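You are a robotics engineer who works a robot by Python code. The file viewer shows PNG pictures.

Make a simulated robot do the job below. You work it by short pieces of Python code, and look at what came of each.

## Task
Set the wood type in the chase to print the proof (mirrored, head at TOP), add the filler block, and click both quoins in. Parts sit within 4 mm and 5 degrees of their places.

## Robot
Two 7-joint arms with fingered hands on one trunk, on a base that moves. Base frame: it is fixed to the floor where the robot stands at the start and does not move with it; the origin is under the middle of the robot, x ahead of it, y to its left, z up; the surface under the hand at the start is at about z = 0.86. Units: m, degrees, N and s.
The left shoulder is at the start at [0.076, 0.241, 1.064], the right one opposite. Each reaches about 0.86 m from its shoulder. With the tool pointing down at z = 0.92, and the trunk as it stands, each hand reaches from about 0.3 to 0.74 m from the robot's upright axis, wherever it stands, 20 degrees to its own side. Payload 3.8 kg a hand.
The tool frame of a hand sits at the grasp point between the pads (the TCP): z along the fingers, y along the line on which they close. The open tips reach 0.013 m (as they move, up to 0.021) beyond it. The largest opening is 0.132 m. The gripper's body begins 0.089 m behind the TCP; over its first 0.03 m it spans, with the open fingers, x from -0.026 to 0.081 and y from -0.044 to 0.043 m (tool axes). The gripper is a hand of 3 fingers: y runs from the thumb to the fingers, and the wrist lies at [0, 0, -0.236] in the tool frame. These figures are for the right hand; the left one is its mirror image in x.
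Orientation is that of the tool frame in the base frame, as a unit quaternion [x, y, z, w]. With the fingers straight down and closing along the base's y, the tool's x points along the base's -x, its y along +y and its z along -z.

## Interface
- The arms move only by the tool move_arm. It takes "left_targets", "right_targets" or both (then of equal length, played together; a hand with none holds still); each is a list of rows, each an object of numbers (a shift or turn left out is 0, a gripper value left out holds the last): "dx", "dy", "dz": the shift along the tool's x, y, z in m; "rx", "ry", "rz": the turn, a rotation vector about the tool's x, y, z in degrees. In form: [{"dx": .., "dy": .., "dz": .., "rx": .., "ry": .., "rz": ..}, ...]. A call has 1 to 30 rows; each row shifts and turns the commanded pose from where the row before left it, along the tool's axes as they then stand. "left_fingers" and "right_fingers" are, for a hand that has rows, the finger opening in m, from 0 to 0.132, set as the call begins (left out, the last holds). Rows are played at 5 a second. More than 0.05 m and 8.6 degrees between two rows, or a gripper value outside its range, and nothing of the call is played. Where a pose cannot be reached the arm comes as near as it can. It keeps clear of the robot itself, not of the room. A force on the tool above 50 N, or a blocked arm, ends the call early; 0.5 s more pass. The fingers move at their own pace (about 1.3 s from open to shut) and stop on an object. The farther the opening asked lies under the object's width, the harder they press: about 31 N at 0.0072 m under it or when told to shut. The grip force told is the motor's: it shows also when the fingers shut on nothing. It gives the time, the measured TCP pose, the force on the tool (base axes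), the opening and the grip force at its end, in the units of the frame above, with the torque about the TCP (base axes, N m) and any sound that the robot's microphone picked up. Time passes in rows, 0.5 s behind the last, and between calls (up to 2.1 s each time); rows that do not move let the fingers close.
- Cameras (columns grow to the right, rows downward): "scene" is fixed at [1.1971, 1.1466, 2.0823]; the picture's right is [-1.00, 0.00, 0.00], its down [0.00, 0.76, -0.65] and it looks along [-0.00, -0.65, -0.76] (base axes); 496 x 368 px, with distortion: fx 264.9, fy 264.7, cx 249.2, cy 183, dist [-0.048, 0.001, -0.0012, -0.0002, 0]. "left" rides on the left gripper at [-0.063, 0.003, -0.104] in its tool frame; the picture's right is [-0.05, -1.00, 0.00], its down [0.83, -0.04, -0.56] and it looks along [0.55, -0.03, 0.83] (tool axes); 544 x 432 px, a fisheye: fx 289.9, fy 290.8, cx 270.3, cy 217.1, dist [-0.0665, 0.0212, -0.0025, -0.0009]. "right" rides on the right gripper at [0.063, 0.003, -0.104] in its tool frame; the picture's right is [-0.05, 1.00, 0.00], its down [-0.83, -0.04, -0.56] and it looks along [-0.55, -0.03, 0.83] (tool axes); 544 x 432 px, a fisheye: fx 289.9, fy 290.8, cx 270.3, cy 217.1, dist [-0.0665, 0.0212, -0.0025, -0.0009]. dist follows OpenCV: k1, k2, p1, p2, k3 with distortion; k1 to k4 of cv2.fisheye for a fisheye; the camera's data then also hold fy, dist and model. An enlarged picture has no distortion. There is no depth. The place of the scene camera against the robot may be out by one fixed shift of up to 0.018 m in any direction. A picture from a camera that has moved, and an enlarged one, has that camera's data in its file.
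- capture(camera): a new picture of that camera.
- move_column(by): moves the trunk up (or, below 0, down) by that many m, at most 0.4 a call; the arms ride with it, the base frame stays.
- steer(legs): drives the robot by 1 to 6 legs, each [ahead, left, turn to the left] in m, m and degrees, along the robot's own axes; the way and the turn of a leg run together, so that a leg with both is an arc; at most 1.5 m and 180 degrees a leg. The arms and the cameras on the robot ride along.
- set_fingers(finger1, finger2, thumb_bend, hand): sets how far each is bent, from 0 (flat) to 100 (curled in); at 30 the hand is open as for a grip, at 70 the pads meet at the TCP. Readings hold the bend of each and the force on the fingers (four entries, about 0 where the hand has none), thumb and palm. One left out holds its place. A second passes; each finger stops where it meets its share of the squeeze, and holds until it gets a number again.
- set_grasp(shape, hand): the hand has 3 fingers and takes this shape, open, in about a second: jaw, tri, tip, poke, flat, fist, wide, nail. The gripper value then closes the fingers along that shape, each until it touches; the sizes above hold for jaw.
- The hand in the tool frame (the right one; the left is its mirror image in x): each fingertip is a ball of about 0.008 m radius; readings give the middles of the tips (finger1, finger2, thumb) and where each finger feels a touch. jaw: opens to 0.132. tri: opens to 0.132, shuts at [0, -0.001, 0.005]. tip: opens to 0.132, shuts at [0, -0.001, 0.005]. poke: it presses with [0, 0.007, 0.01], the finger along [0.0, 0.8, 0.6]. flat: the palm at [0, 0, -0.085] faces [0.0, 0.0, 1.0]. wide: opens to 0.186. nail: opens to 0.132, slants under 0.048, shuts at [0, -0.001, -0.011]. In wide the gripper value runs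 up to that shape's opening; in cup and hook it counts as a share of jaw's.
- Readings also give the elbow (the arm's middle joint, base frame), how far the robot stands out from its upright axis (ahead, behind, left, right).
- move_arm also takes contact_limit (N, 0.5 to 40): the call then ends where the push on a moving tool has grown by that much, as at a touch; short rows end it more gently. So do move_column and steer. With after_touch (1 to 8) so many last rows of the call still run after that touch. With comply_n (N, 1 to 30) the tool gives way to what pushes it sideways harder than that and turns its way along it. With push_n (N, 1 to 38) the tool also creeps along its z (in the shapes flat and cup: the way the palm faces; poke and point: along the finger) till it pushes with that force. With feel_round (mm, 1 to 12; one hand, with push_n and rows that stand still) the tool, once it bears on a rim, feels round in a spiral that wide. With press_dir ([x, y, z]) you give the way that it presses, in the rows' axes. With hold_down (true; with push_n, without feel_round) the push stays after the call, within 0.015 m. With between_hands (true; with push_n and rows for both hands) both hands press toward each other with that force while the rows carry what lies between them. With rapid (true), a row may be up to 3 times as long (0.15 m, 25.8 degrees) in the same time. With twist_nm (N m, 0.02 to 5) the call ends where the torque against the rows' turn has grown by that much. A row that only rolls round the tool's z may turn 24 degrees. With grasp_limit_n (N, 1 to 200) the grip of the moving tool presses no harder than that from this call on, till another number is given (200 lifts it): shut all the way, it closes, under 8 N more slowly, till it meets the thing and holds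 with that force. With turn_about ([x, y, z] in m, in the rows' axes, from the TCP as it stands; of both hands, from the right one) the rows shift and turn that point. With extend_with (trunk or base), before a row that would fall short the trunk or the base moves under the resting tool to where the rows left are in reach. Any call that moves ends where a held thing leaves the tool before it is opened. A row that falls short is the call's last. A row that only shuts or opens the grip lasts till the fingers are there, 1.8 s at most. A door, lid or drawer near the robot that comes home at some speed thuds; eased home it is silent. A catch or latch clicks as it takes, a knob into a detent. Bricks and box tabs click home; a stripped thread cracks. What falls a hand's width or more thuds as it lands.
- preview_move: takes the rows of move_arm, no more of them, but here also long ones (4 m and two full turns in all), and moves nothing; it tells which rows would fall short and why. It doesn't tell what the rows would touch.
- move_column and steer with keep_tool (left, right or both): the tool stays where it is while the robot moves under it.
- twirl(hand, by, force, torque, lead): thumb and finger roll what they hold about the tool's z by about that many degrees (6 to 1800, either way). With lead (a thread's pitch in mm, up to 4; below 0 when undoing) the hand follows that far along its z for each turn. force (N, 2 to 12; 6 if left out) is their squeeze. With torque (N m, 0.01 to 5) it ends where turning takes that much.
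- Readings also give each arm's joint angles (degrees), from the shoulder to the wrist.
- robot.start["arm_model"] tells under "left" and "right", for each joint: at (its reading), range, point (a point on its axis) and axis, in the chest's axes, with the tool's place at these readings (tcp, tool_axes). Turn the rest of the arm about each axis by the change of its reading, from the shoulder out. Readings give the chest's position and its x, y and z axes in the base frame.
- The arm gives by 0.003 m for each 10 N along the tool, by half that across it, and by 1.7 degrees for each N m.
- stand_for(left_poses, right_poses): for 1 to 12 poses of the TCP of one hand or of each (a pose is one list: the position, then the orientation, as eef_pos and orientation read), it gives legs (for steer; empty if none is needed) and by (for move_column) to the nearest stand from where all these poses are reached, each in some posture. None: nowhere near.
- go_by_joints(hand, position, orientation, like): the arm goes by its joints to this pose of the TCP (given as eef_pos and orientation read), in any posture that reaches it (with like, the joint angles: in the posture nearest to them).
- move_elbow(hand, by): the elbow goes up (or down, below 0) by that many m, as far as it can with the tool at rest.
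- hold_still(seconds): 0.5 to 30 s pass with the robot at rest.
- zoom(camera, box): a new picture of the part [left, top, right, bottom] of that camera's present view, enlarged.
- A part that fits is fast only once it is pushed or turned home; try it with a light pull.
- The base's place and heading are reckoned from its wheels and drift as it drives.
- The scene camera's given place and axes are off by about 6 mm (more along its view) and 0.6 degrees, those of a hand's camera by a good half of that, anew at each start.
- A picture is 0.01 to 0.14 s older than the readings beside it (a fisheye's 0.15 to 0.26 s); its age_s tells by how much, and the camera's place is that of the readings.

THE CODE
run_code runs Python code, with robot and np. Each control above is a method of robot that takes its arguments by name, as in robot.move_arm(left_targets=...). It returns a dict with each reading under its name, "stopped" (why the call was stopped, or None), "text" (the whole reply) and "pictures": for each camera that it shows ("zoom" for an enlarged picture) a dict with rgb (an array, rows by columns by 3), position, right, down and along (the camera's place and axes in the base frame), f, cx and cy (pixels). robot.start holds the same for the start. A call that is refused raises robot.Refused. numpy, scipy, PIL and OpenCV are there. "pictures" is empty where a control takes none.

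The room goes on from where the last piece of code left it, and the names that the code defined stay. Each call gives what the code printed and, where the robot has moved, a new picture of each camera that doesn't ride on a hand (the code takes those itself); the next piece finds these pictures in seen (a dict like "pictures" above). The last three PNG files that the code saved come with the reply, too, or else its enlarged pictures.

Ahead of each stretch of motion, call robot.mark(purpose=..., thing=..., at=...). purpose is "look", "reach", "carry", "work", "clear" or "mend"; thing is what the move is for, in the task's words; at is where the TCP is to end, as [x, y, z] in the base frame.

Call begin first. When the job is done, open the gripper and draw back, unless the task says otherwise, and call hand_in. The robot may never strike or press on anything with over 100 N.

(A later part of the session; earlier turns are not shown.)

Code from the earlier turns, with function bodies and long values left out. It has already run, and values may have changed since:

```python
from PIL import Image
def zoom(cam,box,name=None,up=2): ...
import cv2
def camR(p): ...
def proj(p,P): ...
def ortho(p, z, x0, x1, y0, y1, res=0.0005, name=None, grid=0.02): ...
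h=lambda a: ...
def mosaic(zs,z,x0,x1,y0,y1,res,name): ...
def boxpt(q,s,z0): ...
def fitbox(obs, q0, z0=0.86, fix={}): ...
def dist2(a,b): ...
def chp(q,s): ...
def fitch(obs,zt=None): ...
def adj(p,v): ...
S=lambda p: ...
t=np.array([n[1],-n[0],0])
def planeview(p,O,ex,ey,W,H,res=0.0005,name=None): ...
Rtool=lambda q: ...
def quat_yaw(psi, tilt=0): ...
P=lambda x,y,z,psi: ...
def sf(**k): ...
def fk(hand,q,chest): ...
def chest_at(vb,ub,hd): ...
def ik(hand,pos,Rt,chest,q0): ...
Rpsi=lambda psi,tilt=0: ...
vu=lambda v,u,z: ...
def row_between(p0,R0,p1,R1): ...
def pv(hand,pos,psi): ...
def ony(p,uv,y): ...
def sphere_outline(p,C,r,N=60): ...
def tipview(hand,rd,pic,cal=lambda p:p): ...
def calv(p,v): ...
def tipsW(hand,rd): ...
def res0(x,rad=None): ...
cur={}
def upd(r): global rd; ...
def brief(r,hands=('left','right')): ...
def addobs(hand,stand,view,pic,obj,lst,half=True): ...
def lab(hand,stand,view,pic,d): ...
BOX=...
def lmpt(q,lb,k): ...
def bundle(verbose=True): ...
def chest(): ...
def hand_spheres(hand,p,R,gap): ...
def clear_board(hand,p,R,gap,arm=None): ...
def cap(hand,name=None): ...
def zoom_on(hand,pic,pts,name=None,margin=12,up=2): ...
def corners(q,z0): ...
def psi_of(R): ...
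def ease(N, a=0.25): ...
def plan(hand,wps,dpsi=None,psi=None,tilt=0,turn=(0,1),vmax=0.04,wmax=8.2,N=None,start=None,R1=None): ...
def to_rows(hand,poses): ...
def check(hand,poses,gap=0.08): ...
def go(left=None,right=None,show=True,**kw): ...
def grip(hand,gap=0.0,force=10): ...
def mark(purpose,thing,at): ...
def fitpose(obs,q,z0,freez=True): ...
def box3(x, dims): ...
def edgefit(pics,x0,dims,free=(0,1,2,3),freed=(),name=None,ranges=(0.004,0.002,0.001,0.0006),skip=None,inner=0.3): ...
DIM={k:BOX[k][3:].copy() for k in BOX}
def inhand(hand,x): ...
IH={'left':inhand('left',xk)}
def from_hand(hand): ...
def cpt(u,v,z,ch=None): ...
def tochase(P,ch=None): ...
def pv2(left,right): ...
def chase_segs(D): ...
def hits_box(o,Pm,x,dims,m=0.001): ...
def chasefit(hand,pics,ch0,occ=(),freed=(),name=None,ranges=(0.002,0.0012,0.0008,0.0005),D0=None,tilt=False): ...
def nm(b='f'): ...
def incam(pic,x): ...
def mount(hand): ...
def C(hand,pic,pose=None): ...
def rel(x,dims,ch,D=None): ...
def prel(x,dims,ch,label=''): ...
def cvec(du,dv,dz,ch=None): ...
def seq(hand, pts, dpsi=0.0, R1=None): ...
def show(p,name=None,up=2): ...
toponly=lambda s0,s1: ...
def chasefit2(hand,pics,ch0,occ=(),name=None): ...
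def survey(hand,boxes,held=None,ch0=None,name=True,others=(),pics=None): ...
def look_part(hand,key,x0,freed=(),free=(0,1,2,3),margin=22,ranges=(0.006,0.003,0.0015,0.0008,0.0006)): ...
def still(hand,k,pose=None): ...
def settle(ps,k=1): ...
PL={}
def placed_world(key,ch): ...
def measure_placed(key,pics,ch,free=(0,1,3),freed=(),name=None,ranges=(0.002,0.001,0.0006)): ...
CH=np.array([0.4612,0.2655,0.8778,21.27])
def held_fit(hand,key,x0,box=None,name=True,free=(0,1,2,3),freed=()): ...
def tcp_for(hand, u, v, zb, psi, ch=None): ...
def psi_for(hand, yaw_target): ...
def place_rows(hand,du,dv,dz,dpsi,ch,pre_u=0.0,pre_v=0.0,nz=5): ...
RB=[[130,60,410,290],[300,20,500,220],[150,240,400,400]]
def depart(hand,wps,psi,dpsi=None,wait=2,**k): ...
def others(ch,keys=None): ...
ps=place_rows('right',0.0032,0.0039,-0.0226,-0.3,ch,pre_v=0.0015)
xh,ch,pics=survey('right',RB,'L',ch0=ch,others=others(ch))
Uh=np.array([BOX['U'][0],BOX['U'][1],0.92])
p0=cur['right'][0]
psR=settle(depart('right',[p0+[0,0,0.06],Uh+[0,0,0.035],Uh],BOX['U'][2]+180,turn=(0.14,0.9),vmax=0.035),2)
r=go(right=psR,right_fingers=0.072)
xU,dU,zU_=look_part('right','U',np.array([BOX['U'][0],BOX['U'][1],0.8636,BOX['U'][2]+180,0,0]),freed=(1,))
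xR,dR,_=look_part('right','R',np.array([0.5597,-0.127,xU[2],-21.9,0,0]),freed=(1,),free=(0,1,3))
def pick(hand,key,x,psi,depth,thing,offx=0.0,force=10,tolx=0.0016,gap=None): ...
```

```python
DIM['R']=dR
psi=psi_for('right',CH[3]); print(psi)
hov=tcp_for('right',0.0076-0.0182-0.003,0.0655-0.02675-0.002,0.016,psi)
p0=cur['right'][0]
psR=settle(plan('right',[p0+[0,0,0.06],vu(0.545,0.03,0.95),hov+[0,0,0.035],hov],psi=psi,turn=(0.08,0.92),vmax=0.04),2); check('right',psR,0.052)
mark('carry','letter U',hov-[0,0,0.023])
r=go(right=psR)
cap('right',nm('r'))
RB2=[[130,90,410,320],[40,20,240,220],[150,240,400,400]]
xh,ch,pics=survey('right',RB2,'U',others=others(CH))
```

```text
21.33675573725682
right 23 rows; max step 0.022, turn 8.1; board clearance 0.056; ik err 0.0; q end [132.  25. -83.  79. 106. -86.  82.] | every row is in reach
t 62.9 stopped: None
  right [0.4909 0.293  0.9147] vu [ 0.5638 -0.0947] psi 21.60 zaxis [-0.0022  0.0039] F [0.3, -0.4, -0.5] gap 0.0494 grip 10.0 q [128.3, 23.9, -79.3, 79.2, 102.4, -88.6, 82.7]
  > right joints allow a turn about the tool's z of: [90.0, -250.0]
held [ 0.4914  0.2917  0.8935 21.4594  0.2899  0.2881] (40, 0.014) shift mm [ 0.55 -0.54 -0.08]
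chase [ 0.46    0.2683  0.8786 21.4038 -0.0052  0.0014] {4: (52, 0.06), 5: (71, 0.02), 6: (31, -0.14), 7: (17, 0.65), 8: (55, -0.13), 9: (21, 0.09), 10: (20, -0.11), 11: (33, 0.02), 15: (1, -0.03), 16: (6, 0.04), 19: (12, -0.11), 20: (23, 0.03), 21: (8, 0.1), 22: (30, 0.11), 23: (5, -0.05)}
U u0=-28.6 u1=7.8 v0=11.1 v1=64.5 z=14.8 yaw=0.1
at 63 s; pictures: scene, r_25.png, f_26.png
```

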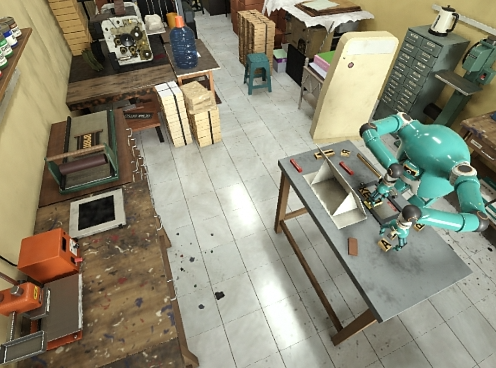

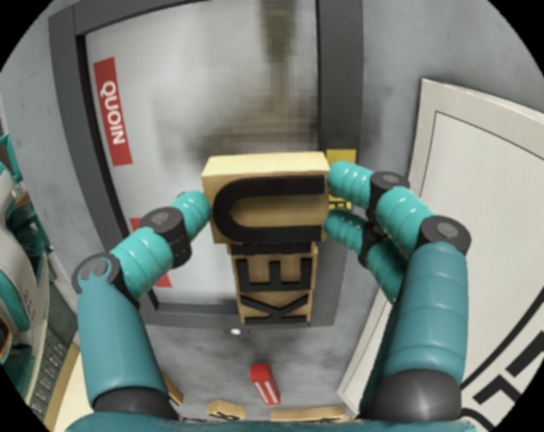

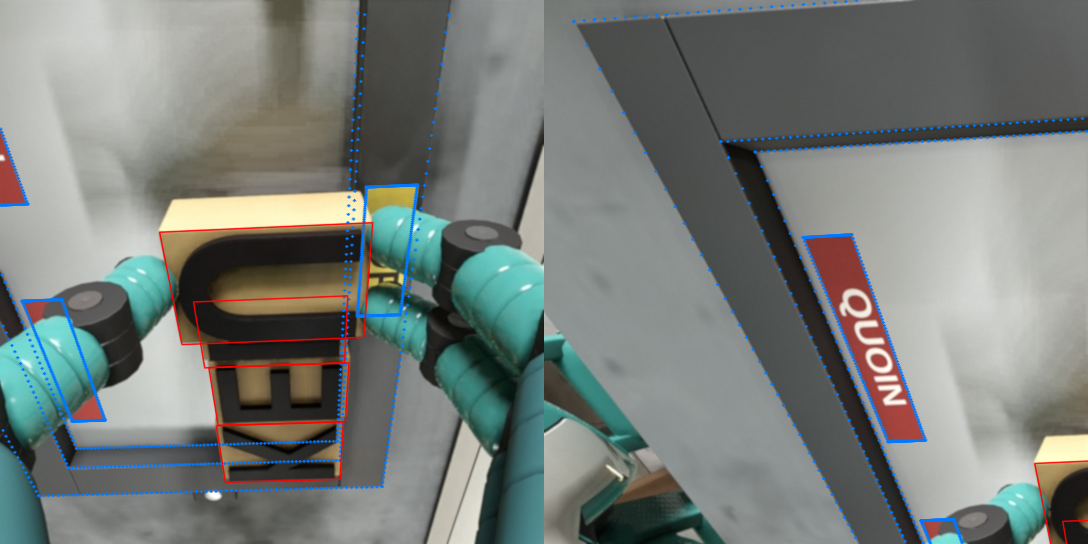

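```python
def via(hand,pts,ch,dpsi=0.0,k=2): return settle(seq(hand,[cvec(*(np.array(p)/1000),ch) for p in pts],dpsi=dpsi),k)
ps=via('right',[(-1.7,-0.7,-0.5),(-2.7,-1.1,-3),(-2.7,-1.1,-8),(-2.7,-1.1,-13),(-2.7,-1.1,-18),(-2.7,-0.8,-21.5),(-2.5,0.2,-22.8),(-1.5,0.7,-22.8),(-0.5,0.7,-22.8),(0.1,0.7,-22.8)],ch,dpsi=-0.1)
mark('carry','letter U',ps[-1][0])
r=go(right=ps,contact_limit=3); print(r['right_finger forces'],r.get('right_touch'))
xh,ch,pics=survey('right',RB2,'U',ch0=ch,others=others(ch))
```

```text
t 65.5 stopped: None
  right [0.4907 0.292  0.8923] vu [ 0.5633 -0.0938] psi 21.60 zaxis [-0.0038  0.005 ] F [0.4, 1.3, -0.5] gap 0.0494 grip 10.1 q [126.2, 23.6, -80.2, 80.1, 100.5, -86.9, 83.3]
  > right joints allow a turn about the tool's z of: [90.0, -250.0]
[5.0, 4.9, 0.0, 0.1, 9.7, 0.1] [[0.0118, 0.0282, 0.0052], [-0.012, 0.0274, 0.0043], [-0.0002, -0.0262, 0.0054]]
held [ 0.4912  0.2909  0.8711 20.9211  0.3846  0.3526] (41, 0.038) shift mm [ 0.61 -0.35 -0.62]
chase [ 0.4603  0.2672  0.8789 21.329  -0.0058  0.0001] {4: (41, 0.04), 5: (73, 0.01), 6: (20, -0.04), 8: (42, -0.08), 9: (17, 0.13), 10: (17, -0.14), 11: (33, 0.02), 20: (23, 0.08), 21: (5, 0.12), 22: (23, 0.11), 23: (5, -0.04)}
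U u0=-29.2 u1=7.6 v0=10.6 v1=64.3 z=-7.9 yaw=-0.4
at 66 s; pictures: scene, f_27.png
```

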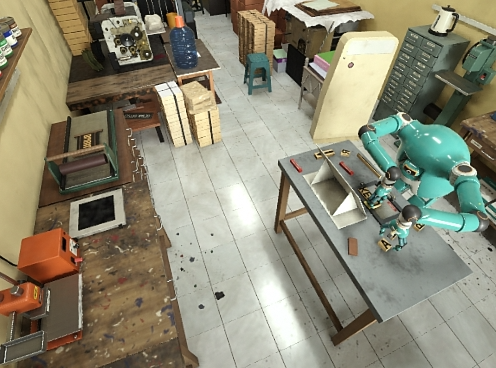

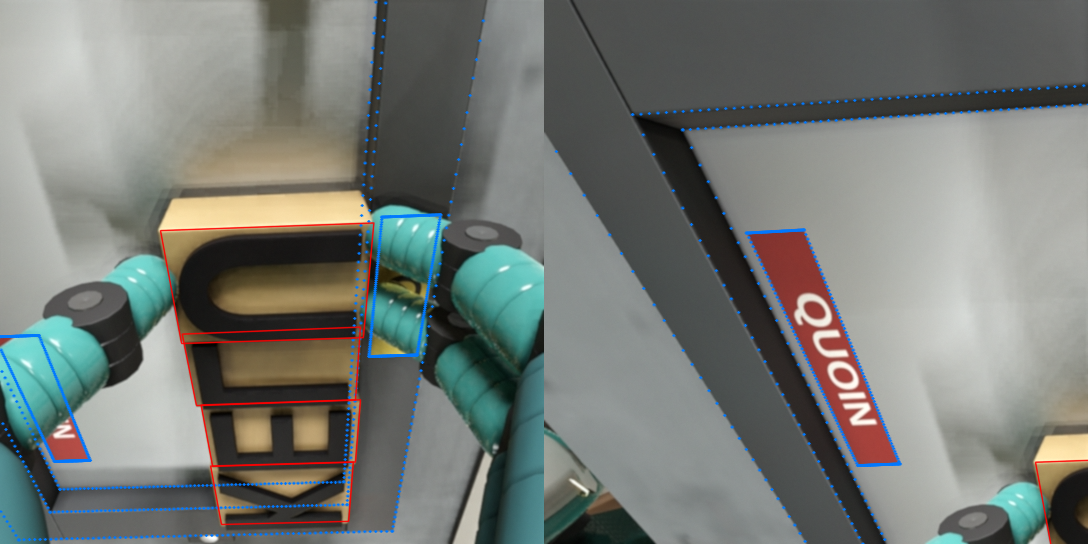

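```python
PL['U']=np.array([-0.0108,0.0375,0.])
xA,dA,_=look_part('left','A',np.array([BOX['A'][0],BOX['A'][1],0.8636,BOX['A'][2],0,0]),freed=(1,)); DIM['A']=dA
assert np.hypot(*(xA[:2]-BOX['A'][:2]))<0.006
psiA=xA[3]+180
tgt=xA[:3]-Rpsi(psiA)@np.array([0.001,0,0.0198])
psL=settle(plan('left',[tgt+[0,0,0.016],tgt],psi=psiA,vmax=0.0065),2)
psR=still('right',2)+seq('right',[np.array([0,0,z]) for z in (0.003,0.008,0.013,0.018,0.023,0.028,0.033,0.036)])
mark('reach','letter A',tgt)
r=go(left=psL,right=psR,right_fingers=0.072,contact_limit=4)
xA2,_=held_fit('left','A',xA,name=False)
if r['stopped'] is None and abs(IH['left'][0][0]-0.001)<0.0025:
    grip('left',0.0,10); xA3,_=held_fit('left','A',xA2)
```

```text
A [  0.5153   0.5376   0.863  -57.4276   0.       0.    ] [0.0534 0.0415 0.0198] (136, 0.032)
t 68.9 stopped: None
  left [0.5169 0.5367 0.8826] vu [ 0.6765 -0.3123] psi 122.77 zaxis [-0.0038 -0.0011] F [-0.8, 0.0, 0.0] gap 0.0708 grip 0.0 q [103.2, 74.6, -68.6, 83.1, -84.8, 91.8, -46.0]
  right [0.4899 0.291  0.929 ] vu [ 0.5621 -0.0932] psi 21.60 zaxis [-0.0022  0.0039] F [0.7, -0.2, 1.0] gap 0.0717 grip 0.2 q [128.9, 24.1, -77.7, 78.8, 102.7, -90.4, 82.5]
  > left joints allow a turn about the tool's z of: [120.0, -220.0]
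  > right joints allow a turn about the tool's z of: [90.0, -250.0]
A [  0.5159   0.5376   0.8629 -57.3949   0.       0.    ] [0.0534 0.0415 0.0198] (136, 0.036) in tool [0.0003 0.0012 0.0197] yaw -89.83
t 70.5 stopped: None
  left [0.5168 0.5368 0.8826] vu [ 0.6765 -0.3124] psi 122.77 zaxis [-0.0038 -0.0011] F [0.9, -0.3, -0.2] gap 0.0496 grip 10.1 q [103.2, 74.6, -68.6, 83.1, -84.8, 91.8, -46.0]
  > left joints allow a turn about the tool's z of: [120.0, -220.0]
  tips [[-0.0121, 0.0328, 0.005], [0.0117, 0.0335, 0.0051], [-0.0003, -0.0331, 0.0035]] ff [4.3, 4.3, 0.1, 0.0, 8.6, 0.0] T [0.05, 0.0, 0.0]
A [  0.5168   0.5361   0.863  -57.7404   0.       0.    ] [0.0534 0.0415 0.0198] (116, 0.047) in tool [ 0.0003 -0.0006  0.0196] yaw -89.49
at 71 s; pictures: scene, f_28.png, f_29.png
```

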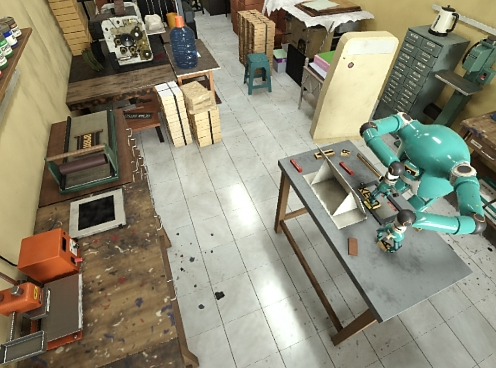

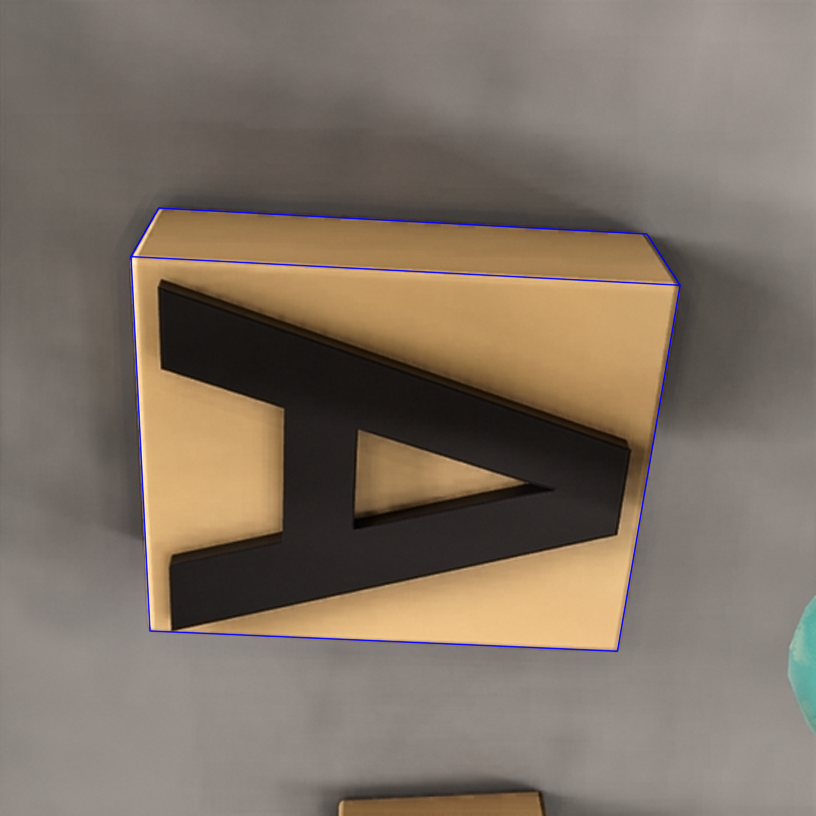

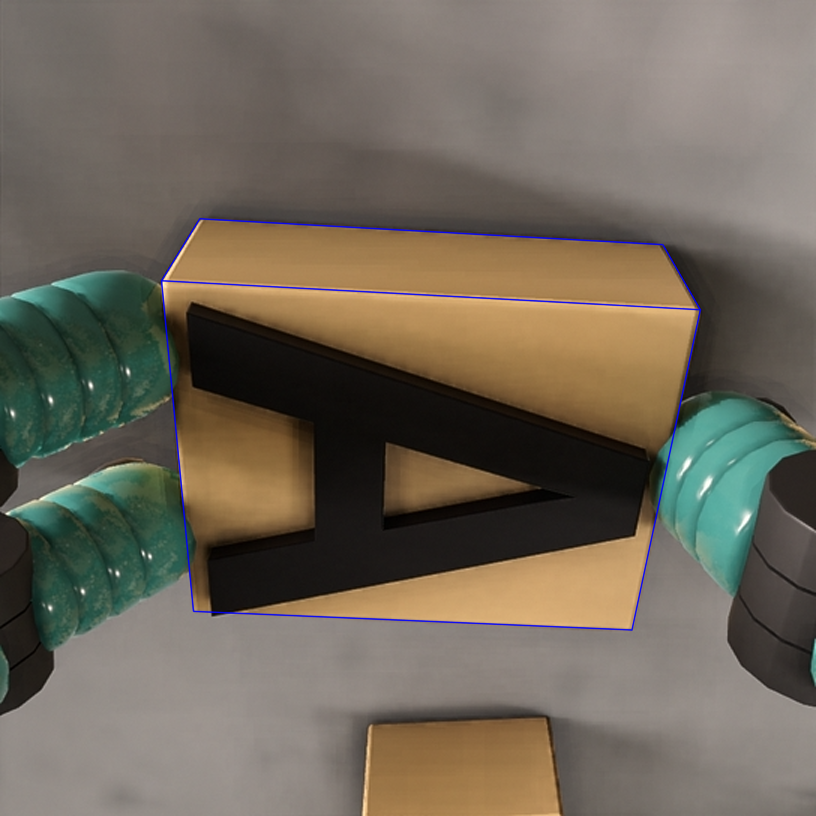

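```python
psi=psi_for('left',CH[3]); print(psi)
hov=tcp_for('left',-0.029-0.02075-0.0035,0.0655-0.02675-0.003,0.016,psi)
Rh=np.array([xR[0],xR[1],0.92]); p0=cur['right'][0]
psR=plan('right',[p0+[0,0,0.03]+t*0.03,vu(0.49,0.27,0.96),Rh+[0,0,0.03],Rh],psi=xR[3]+180,turn=(0.0,0.92),vmax=0.04); check('right',psR,0.072)
p0=cur['left'][0]
psL=plan('left',[p0+[0,0,0.06],vu(0.58,-0.25,0.95),hov+[0,0,0.035],hov],psi=psi,turn=(0.12,0.9),vmax=0.04,N=len(psR)-2); check('left',psL,0.052)
psR=settle(psR,1)
s=pv2(psL,psR); print(s)
if s.startswith('every row'):
    mark('carry','letter A',hov-[0,0,0.023])
    r=go(left=psL,right=psR)
    cap('left',nm('l'))
    LB2=[[130,90,410,320],[40,20,240,220],[150,240,400,400]]
    xh,ch,pics=survey('left',LB2,'A',others=others(CH))
```

```text
-158.21689349770588
right 20 rows; max step 0.031, turn 8.1; board clearance 0.057; ik err 0.0; q end [ 98. 102. -59. 132. 107. -88. -80.] | every row is in reach
left 18 rows; max step 0.023, turn 7.8; board clearance 0.057; ik err 0.0; q end [114.  67. -71. 113. -79.  92.  72.] | left hand would fall short: row 13, 14, 15, 16, 17 (row 13: the arm would meet the other arm; short by 0.004 m and 1.0 degrees; the last pose is in reach with the trunk moved by -0.2 m; with extend_with the robot looks for a place from which the rows are in reach)
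every row is in reach
t 75.1 stopped: None
  left [0.4727 0.3263 0.9121] vu [ 0.5589 -0.1323] psi 201.35 zaxis [0.0039 0.0022] F [0.3, -0.1, -0.4] gap 0.0491 grip 9.5 q [113.1, 67.5, -71.3, 113.8, -79.9, 91.1, 72.3]
  right [ 0.5577 -0.1252  0.9198] vu [0.4741 0.3192] psi 156.74 zaxis [ 0.0028 -0.0006] F [0.0, 0.3, -0.4] gap 0.0718 grip 0.1 q [96.0, 101.5, -57.2, 132.2, 106.1, -88.3, -79.0]
  > left joints allow a turn about the tool's z of: [240.0, -100.0]
  > right joints allow a turn about the tool's z of: [250.0, -90.0]
held [ 0.4735  0.3264  0.8926 21.1044  0.2574 -0.3162] (53, 0.097) shift mm [0.08 0.11 0.27]
chase [ 0.4615  0.2662  0.8774 21.3849 -0.0043  0.0004] {4: (32, 0.05), 5: (16, -0.09), 6: (86, -0.01), 7: (36, 0.04), 8: (21, -0.02), 9: (30, 0.11), 10: (12, -0.1), 12: (14, 0.02), 13: (8, 0.08), 20: (16, -0.04), 22: (21, 0.09), 23: (5, -0.84)}
A u0=-72.5 u1=-30.7 v0=6.3 v1=59.9 z=14.9 yaw=-0.3
at 75 s; pictures: scene, l_30.png, f_31.png
```

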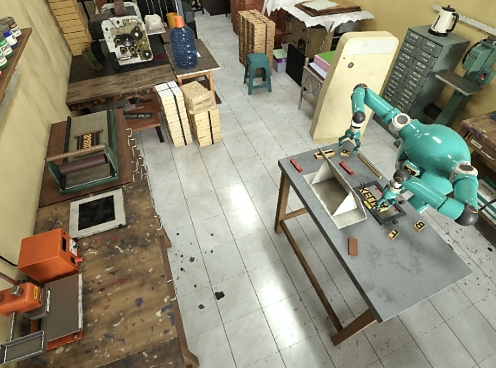

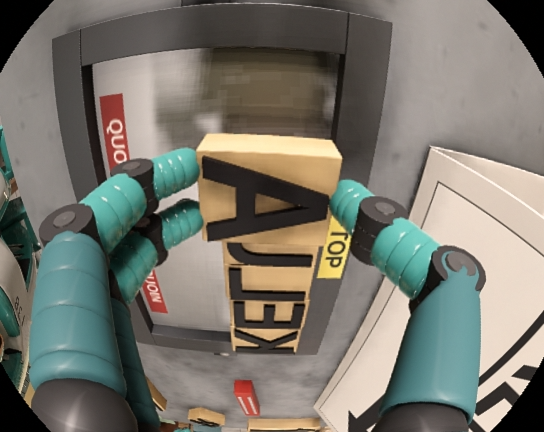

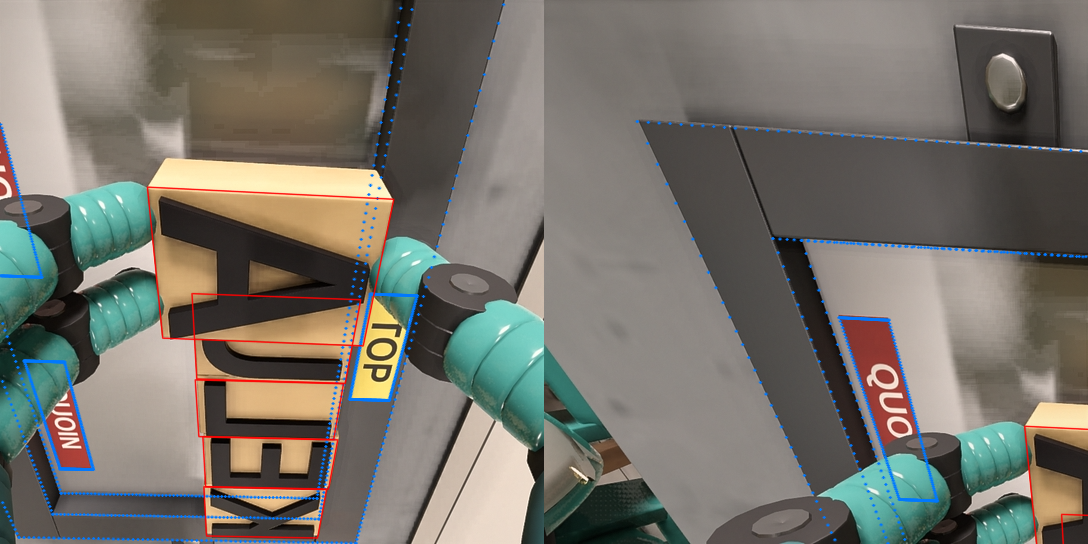

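```python
ps=via('left',[(-0.5,0.5,-2),(-0.7,1.5,-6.5),(-0.7,2.5,-11.5),(-0.7,3.0,-16.4),(-0.7,3.2,-20.8),(-0.5,3.8,-23),(0.4,4.7,-23),(1.2,5.2,-23),(1.6,5.3,-23)],ch,dpsi=0.3)
mark('carry','letter A',ps[-1][0])
r=go(left=ps,contact_limit=3); print(r['left_finger forces'],r.get('left_touch'))
xh,ch,pics=survey('left',LB2,'A',ch0=ch,others=others(ch))
xR,dR,_=look_part('right','R',np.array([xR[0],xR[1],0.864,xR[3],0,0]),freed=(1,)); DIM['R']=dR
```

```text
t 77.5 stopped: None
  left [0.4775 0.3302 0.8892] vu [ 0.5648 -0.1342] psi 201.92 zaxis [0.0056 0.0011] F [-1.6, 0.8, 0.0] gap 0.0491 grip 10.2 q [110.8, 66.4, -72.4, 113.0, -82.6, 89.4, 72.2]
  > left joints allow a turn about the tool's z of: [240.0, -100.0]
[5.1, 5.1, 0.0, 0.1, 8.0, 0.1] [[-0.0105, 0.0277, 0.0052], [0.0129, 0.0281, 0.005], [0.0003, -0.0266, 0.0043]]
held [ 0.478   0.3303  0.8697 21.2256  0.1618 -0.3813] (63, 0.073) shift mm [-0.28  0.13 -0.18]
chase [ 0.4608  0.2685  0.8769 21.4577 -0.0002  0.0009] {4: (33, 0.03), 5: (15, -0.01), 6: (88, 0.0), 7: (38, 0.02), 8: (22, -0.02), 9: (18, 0.26), 10: (10, -0.07), 12: (14, 0.02), 13: (10, 0.01), 14: (10, -0.15), 20: (17, -0.02), 22: (14, 0.08), 23: (5, -0.79)}
A u0=-72.0 u1=-30.4 v0=11.8 v1=65.4 z=-7.3 yaw=-0.2
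R [  0.5583  -0.128    0.8649 -22.891    0.       0.    ] [0.0535 0.0355 0.0198] (130, 0.036)
at 78 s; pictures: scene, f_32.png, f_33.png
```

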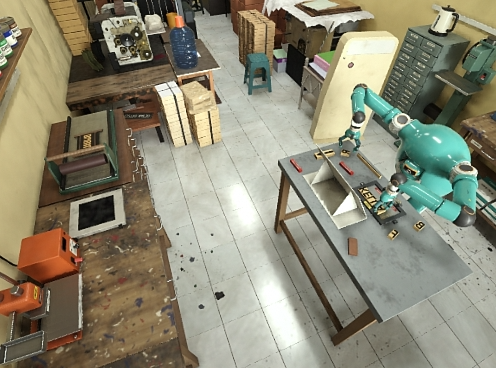

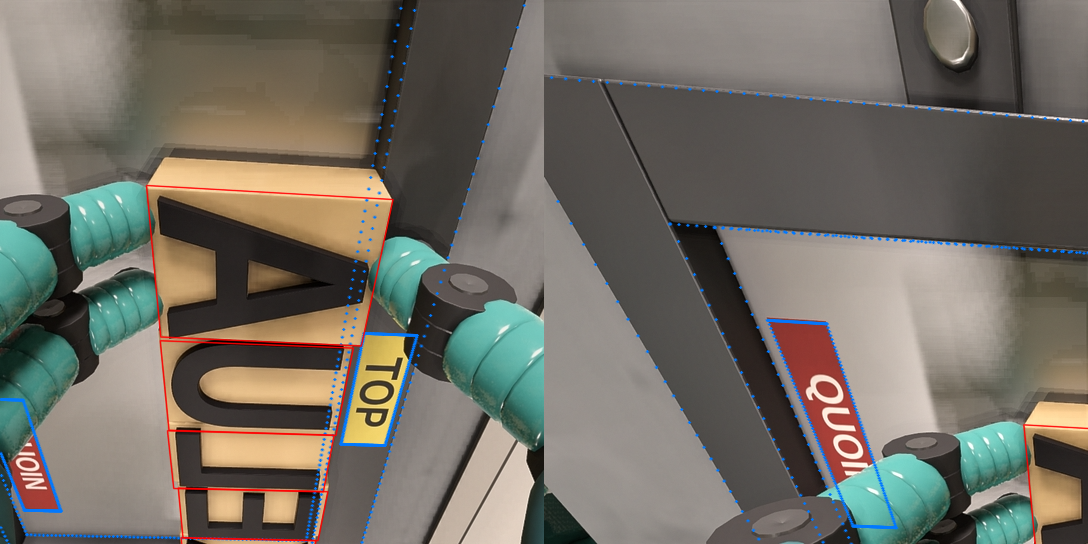

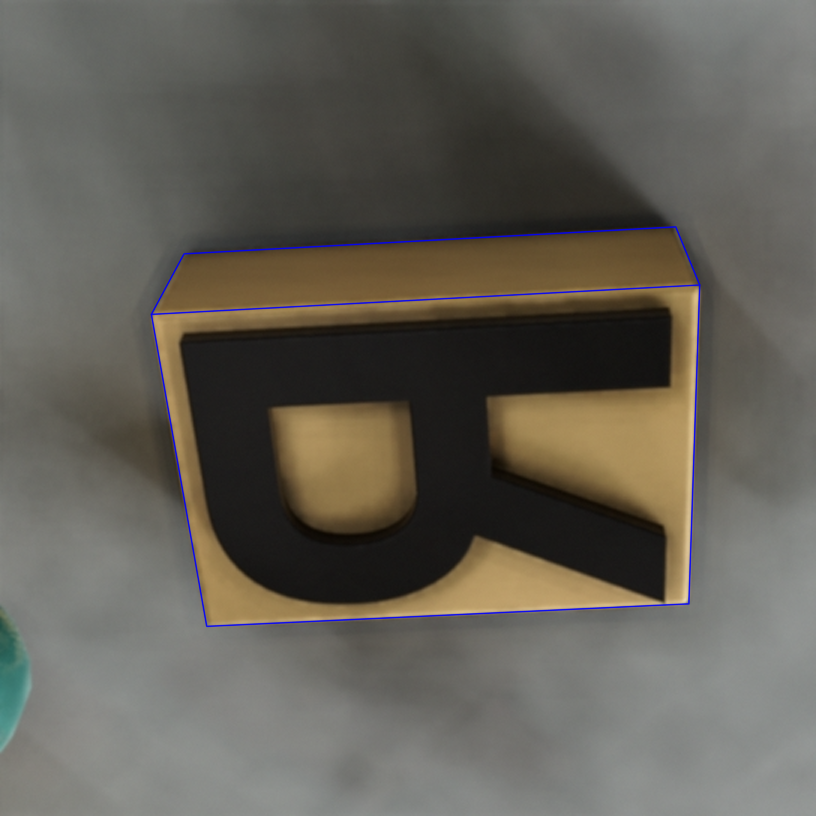

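```python
za=C('left',zoom('left',[190,190,350,350],nm()))
for k in ('U','L','E'): 
    cf,_=box3(placed_world(k,ch),DIM[k]); print(k,np.round(proj(za,np.array([cf((a,b,1)) for a,b in ((1,1),(1,-1),(-1,-1),(-1,1))]))*2))
```

```text
U [[853. 331.]
 [788. 664.]
 [158. 645.]
 [124. 304.]]
L [[780. 665.]
 [740. 881.]
 [176. 869.]
 [152. 649.]]
E [[ 757.  882.]
 [ 720. 1068.]
 [ 210. 1058.]
 [ 192.  869.]]
at 78 s; pictures: f_34.png
```

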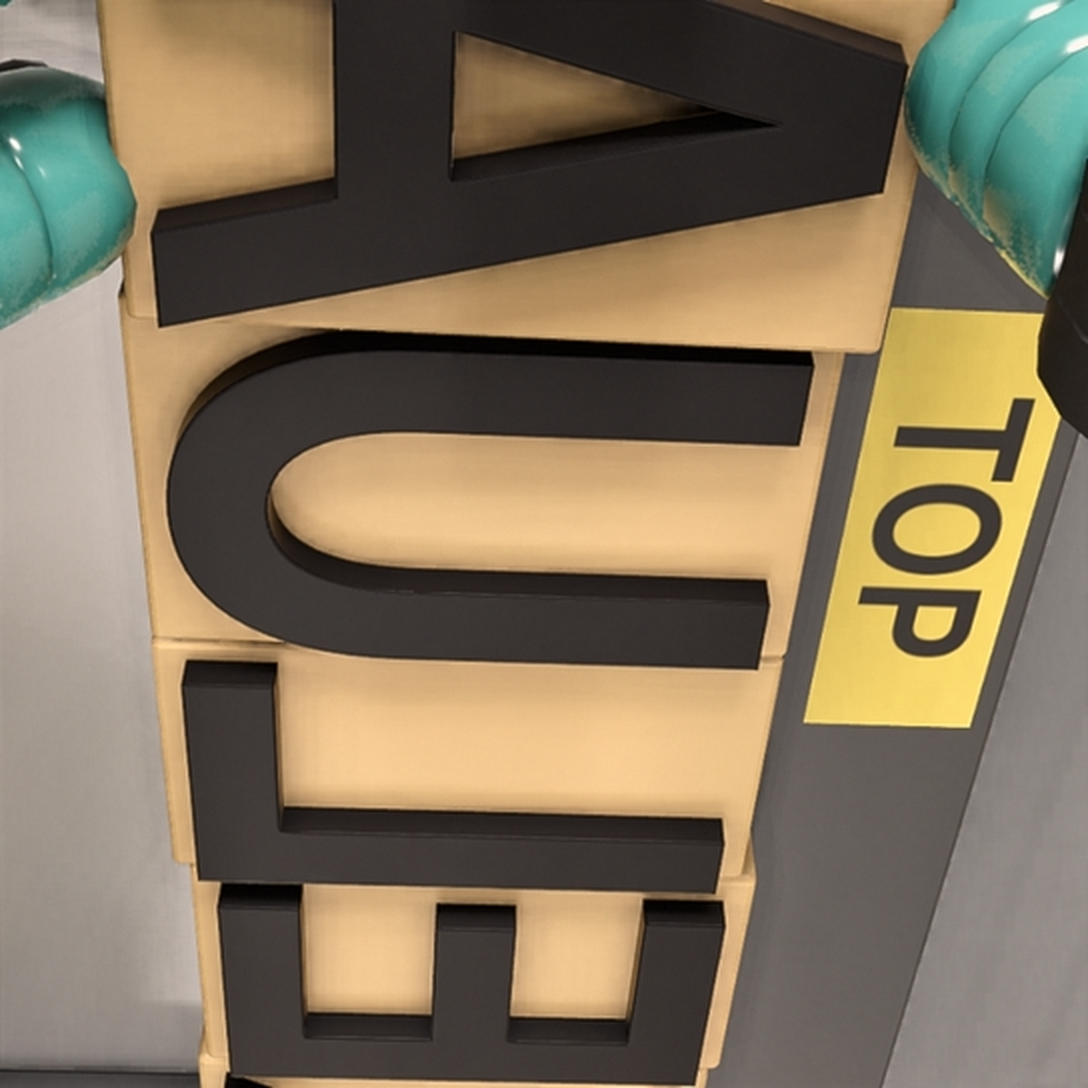

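```python
PL['A']=np.array([-0.0511,0.0386,0.]); PL['U'][0]-=0.0008; PL['L'][0]-=0.0005
psiR=xR[3]+180
tgt=xR[:3]-Rpsi(psiR)@np.array([0.0005,0,0.0200])
psR=settle(plan('right',[tgt+[0,0,0.016],tgt],psi=psiR,vmax=0.0065),2)
psL=still('left',2)+seq('left',[np.array([0,0,z]) for z in (0.003,0.008,0.013,0.018,0.023,0.028,0.033,0.036)])
mark('reach','letter R',tgt)
r=go(left=psL,right=psR,left_fingers=0.068,contact_limit=4)
xR2,_=held_fit('right','R',xR,name=False)
if r['stopped'] is None and abs(IH['right'][0][0]-0.0005)<0.002 and abs(IH['right'][0][2]-0.02)<0.0017:
    grip('right',0.0,10); xR3,_=held_fit('right','R',xR2)
_,chl,pics=survey('left',LB2,None,ch0=ch,others=others(ch))
measure_placed('A',pics[:1],chl,name=nm());
```

```text
t 80.8 stopped: None
  left [0.4784 0.3282 0.9269] vu [ 0.5649 -0.132 ] psi 201.86 zaxis [ 0.0072 -0.    ] F [-0.4, -0.2, -0.4] gap 0.0676 grip 0.1 q [114.1, 67.0, -70.1, 112.1, -78.8, 93.0, 72.0]
  right [ 0.5589 -0.1284  0.885 ] vu [0.4741 0.3227] psi 157.32 zaxis [ 0.0022 -0.0033] F [0.5, -0.5, 0.4] gap 0.0718 grip 0.2 q [91.4, 101.4, -59.4, 133.4, 101.2, -83.6, -79.5]
  > left joints allow a turn about the tool's z of: [240.0, -100.0]
  > right joints allow a turn about the tool's z of: [250.0, -90.0]
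R [  0.5586  -0.1276   0.8641 -22.6916   0.       0.    ] [0.0535 0.0355 0.0198] (130, 0.051) in tool [-0.0007  0.0006  0.0209] yaw -89.99
t 82.5 stopped: None
  right [ 0.559  -0.1283  0.885 ] vu [0.4742 0.3226] psi 157.32 zaxis [ 0.0022 -0.0033] F [0.0, 0.3, -0.2] gap 0.0494 grip 10.0 q [91.4, 101.4, -59.4, 133.4, 101.2, -83.6, -79.5]
  > right joints allow a turn about the tool's z of: [250.0, -90.0]
  tips [[0.0122, 0.0333, 0.0051], [-0.0122, 0.0329, 0.0055], [-0.0002, -0.0325, 0.0036]] ff [4.6, 4.6, 0.0, 0.0, 9.0, 0.0] T [0.0, -0.02, 0.02]
R [  0.5594  -0.1279   0.8642 -22.8962   0.       0.    ] [0.0535 0.0355 0.0198] (108, 0.066) in tool [-0.0006 -0.0001  0.0208] yaw -89.79
chase [ 0.462   0.2674  0.8777 21.3918 -0.0034  0.0024] {4: (33, 0.04), 5: (84, -0.02), 6: (122, -0.0), 7: (37, 0.03), 8: (23, -0.02), 9: (46, 0.18), 10: (9, -0.05), 12: (32, -0.01), 13: (10, 0.11), 14: (30, -0.1), 15: (8, -0.09), 20: (16, -0.04), 22: (24, 0.09), 23: (5, -0.65)}
A(73, 0.041) u0=-69.6 u1=-28.1 v0=11.9 v1=65.4 z=-11.3 yaw=0.0
at 83 s; pictures: scene, f_35.png, f_36.png, f_37.png
```

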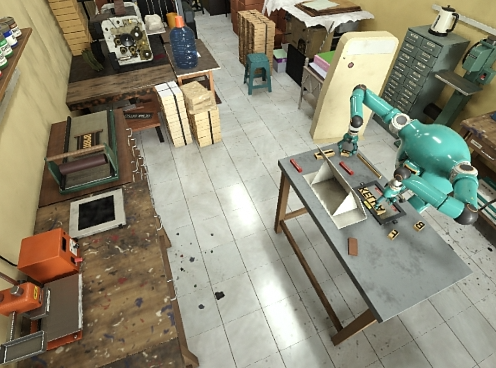

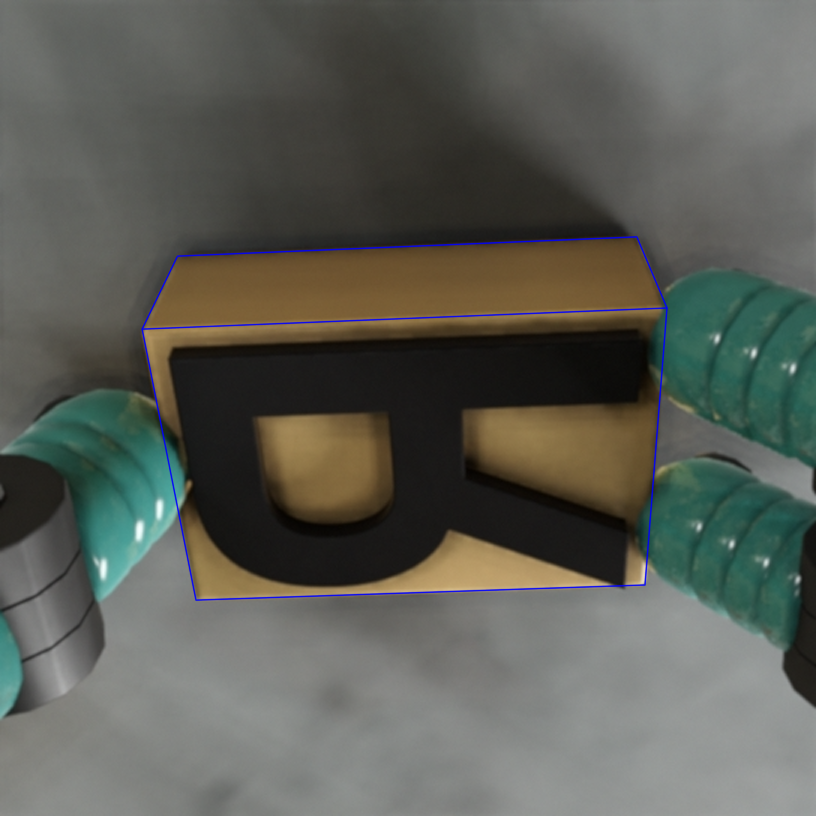

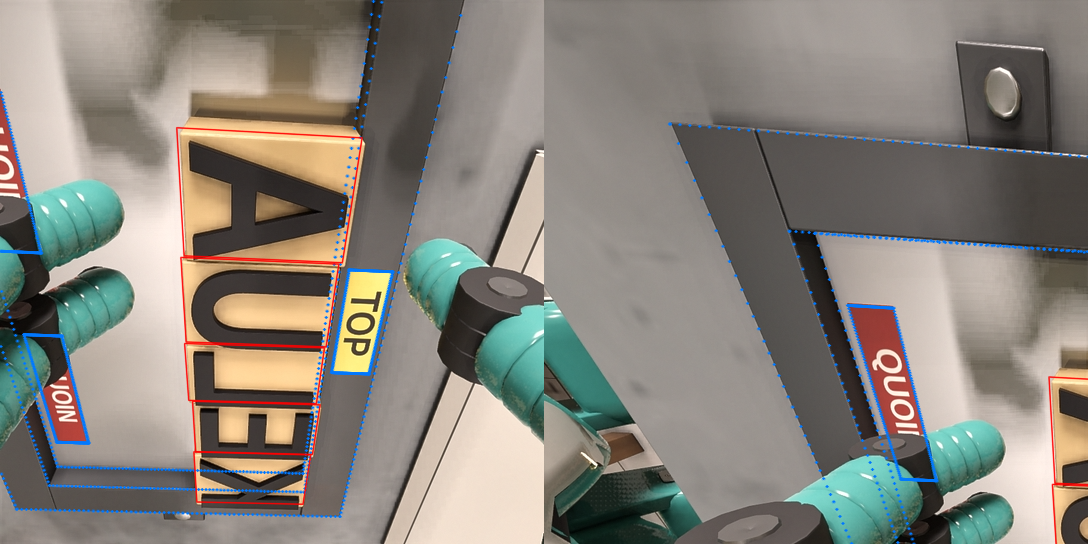

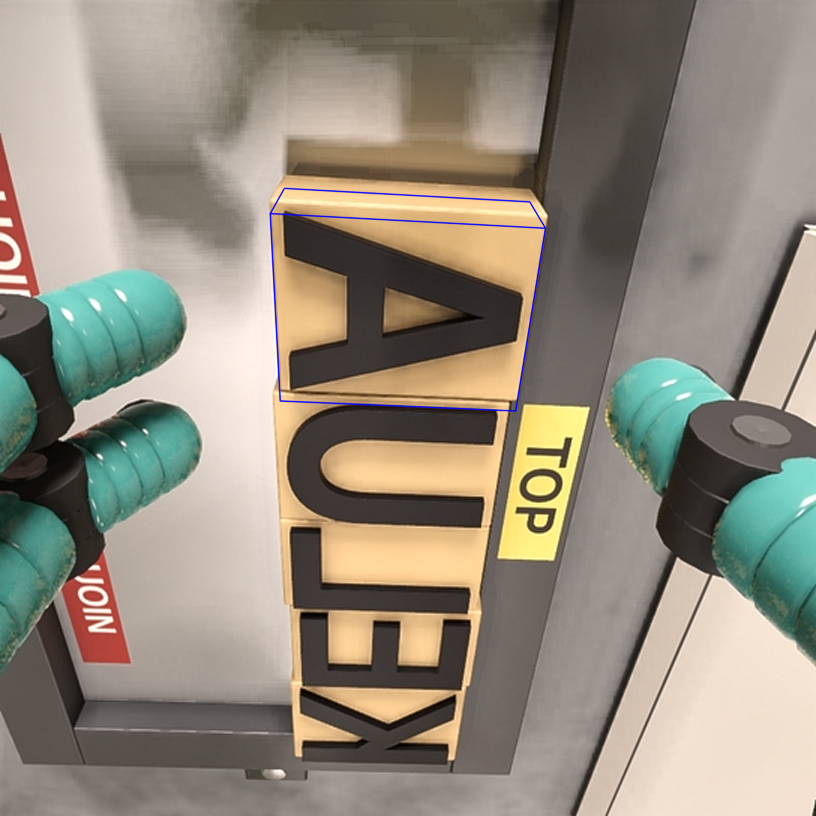

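```python
def cortho(pics,ch,z,u0,u1,v0,v1,res=0.0001,name=None,tick=0.005):
    us=np.arange(u0,u1,res); vs=np.arange(v1,v0,-res); U,V=np.meshgrid(us,vs); a=np.radians(ch[3])
    Z=ch[2]+z+(ch[4]*U+ch[5]*V if len(ch)>4 else 0*U)
    Pw=np.stack([ch[0]+U*np.sin(a)+V*np.cos(a),ch[1]-U*np.cos(a)+V*np.sin(a),Z],-1); out=np.zeros(U.shape+(3,),np.uint8); done=np.zeros(U.shape,bool)
    for p in pics:
        uv=proj(p,Pw).astype(np.float32); H_,W_=p['rgb'].shape[:2]; ok=(uv[...,0]>1)&(uv[...,1]>1)&(uv[...,0]<W_-2)&(uv[...,1]<H_-2)&~done
        im=cv2.remap(np.ascontiguousarray(p['rgb']),uv[...,0],uv[...,1],cv2.INTER_CUBIC); out[ok]=im[ok]; done|=ok
    for u in np.arange(np.ceil(u0/tick)*tick,u1,tick):
        c=int(round((u-u0)/res)); cv2.line(out,(c,0),(c,8),(0,255,255),1)
        if round(u/tick)%2==0: cv2.putText(out,'%d'%round(u*1000),(c-12,21),0,0.4,(0,255,255),1)
    for v in np.arange(np.ceil(v0/tick)*tick,v1,tick):
        c=int(round((v1-v)/res)); cv2.line(out,(0,c),(8,c),(0,255,255),1)
        if round(v/tick)%2==0: cv2.putText(out,'%d'%round(v*1000),(10,c+4),0,0.4,(0,255,255),1)
    if name: Image.fromarray(out).save(name)
    return out
zz=[C('left',zoom('left',b)) for b in ([205,120,345,260],[205,220,345,360],[150,20,390,200])]
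cortho(zz,chl,0.0085,-0.080,0.020,0.004,0.072,0.0001,nm())
cortho(zz[1:]+pics,chl,0.0085,0.015,0.115,0.004,0.072,0.0001,nm())
cortho(zz[::-1],chl,0.0,-0.135,-0.06,0.004,0.09,0.0001,nm());
```

```text
at 83 s; pictures: f_38.png, f_39.png, f_40.png
```

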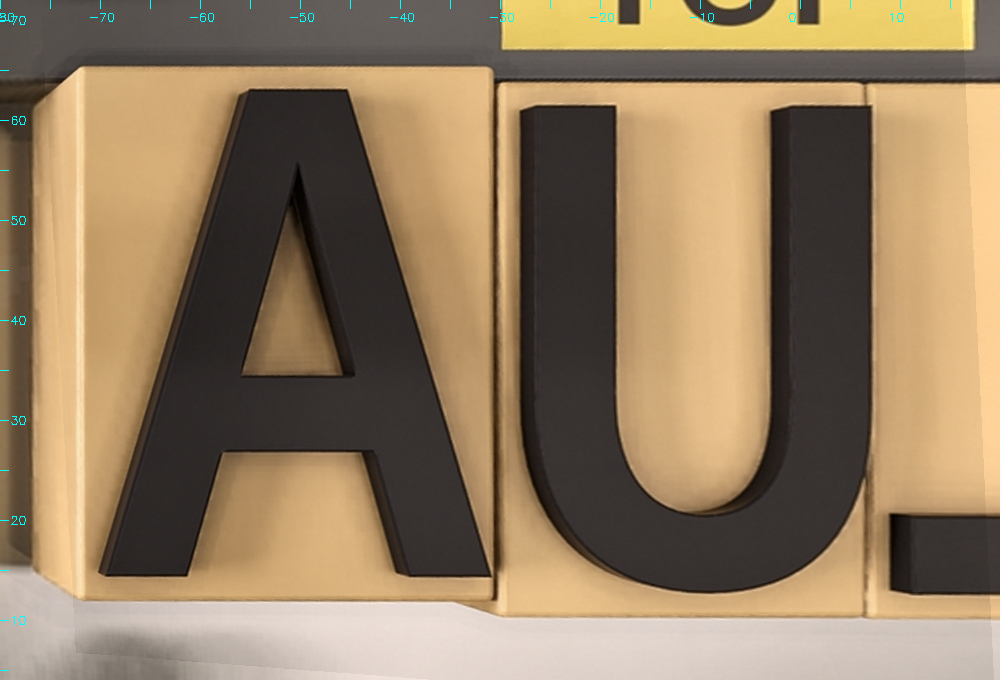

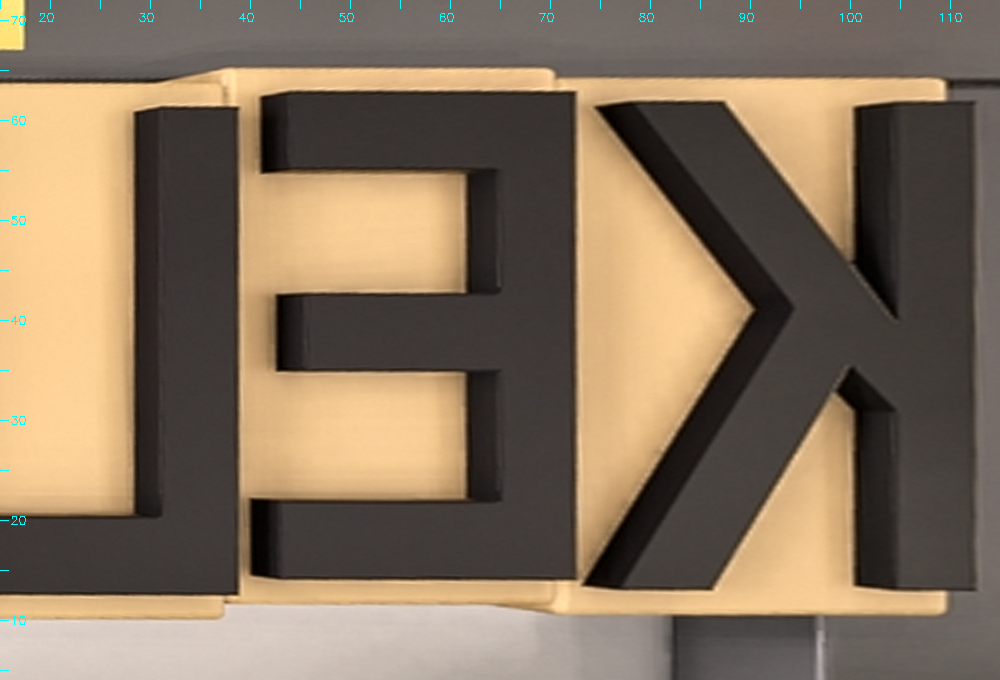

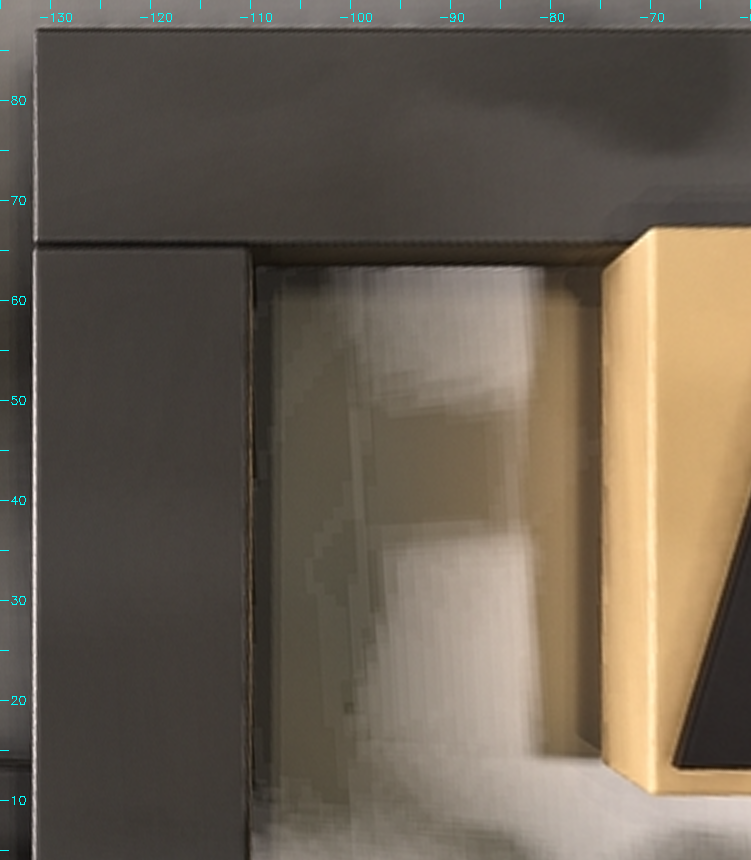

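```python
PL.update(K=np.array([0.0901,0.0375,0.]),E=np.array([0.054,0.0385,0.]),L=np.array([0.022,0.037,0.]),U=np.array([-0.0118,0.0371,0.]),A=np.array([-0.0515,0.0387,0.]))
psi=psi_for('right',CH[3]); print(psi)
hov=tcp_for('right',-0.0915,0.0655-0.02675-0.003,0.016,psi)
p0=cur['left'][0]
psL=plan('left',[p0+[0,0,0.03]-t*0.06,vu(0.60,-0.32,0.965),vu(0.70,-0.33,0.965)],psi=168.3,vmax=0.04)
p0=cur['right'][0]
psR=settle(plan('right',[p0+[0,0,0.07],vu(0.53,0.05,0.955),hov+[0,0,0.04],hov],psi=psi,turn=(0.1,0.9),vmax=0.04),2); check('right',psR,0.052)
s=pv2(psL,psR); print(s,len(psL))
if s.startswith('every row'):
    mark('carry','letter R',hov-[0,0,0.023])
    r=go(left=psL,right=psR,left_fingers=0.062)
    cap('right',nm('r'))
    RB3=[[130,90,410,320],[300,20,500,220],[170,10,370,170]]
    xh,ch,pics=survey('right',RB3,'R',others=others(CH))
```

```text
-158.51746655351803
right 19 rows; max step 0.039, turn 3.8; board clearance 0.061; ik err 0.0; q end [ 127.    7.  -71.   59.   94.  -95. -101.] | right hand would fall short: row 13, 14, 15, 16 (row 13: the arm would meet the other arm; short by 0.03 m and 3.0 degrees; no clear posture reaches the last pose from here; it does with the base 0.1 m ahead and 0.0 to the left; it does with the tool turned by [11.0, -28.0, 0.0] degrees about the base axes; with extend_with the robot looks for a place from which the rows are in reach)
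every row is in reach 10
t 86.5 stopped: None
  left [0.5341 0.5626 0.9636] vu [ 0.702  -0.3302] psi 168.39 zaxis [0.0034 0.0053] F [-0.6, 0.3, 0.2] gap 0.062 grip 0.2 q [112.4, 71.7, -68.2, 70.0, -84.2, 101.2, -8.1]
  right [0.4629 0.3613 0.9143] vu [ 0.5625 -0.1685] psi 201.51 zaxis [-0.0028 -0.0005] F [0.7, 0.0, -0.4] gap 0.0491 grip 9.6 q [125.8, 7.6, -69.5, 59.4, 92.7, -95.9, -101.0]
  > left joints allow a turn about the tool's z of: [160.0, -180.0]
  > right joints allow a turn about the tool's z of: [270.0, -70.0]
held [ 0.4634  0.3621  0.8935 21.2043  0.156   0.3506] (60, 0.107) shift mm [ 0.64  0.17 -0.09]
chase [ 0.4631  0.2653  0.8785 21.3531  0.0042  0.0099] {4: (51, -0.0), 6: (51, 0.01), 8: (46, -0.02), 12: (11, 0.08), 15: (10, 0.0), 16: (1, 0.09), 18: (2, -0.01), 19: (5, -0.26), 20: (23, 0.11), 21: (5, 0.01), 22: (40, 0.0), 23: (9, 0.02)}
R u0=-107.8 u1=-72.2 v0=8.7 v1=62.3 z=15.1 yaw=-0.1
at 87 s; pictures: scene, r_41.png, f_42.png
```

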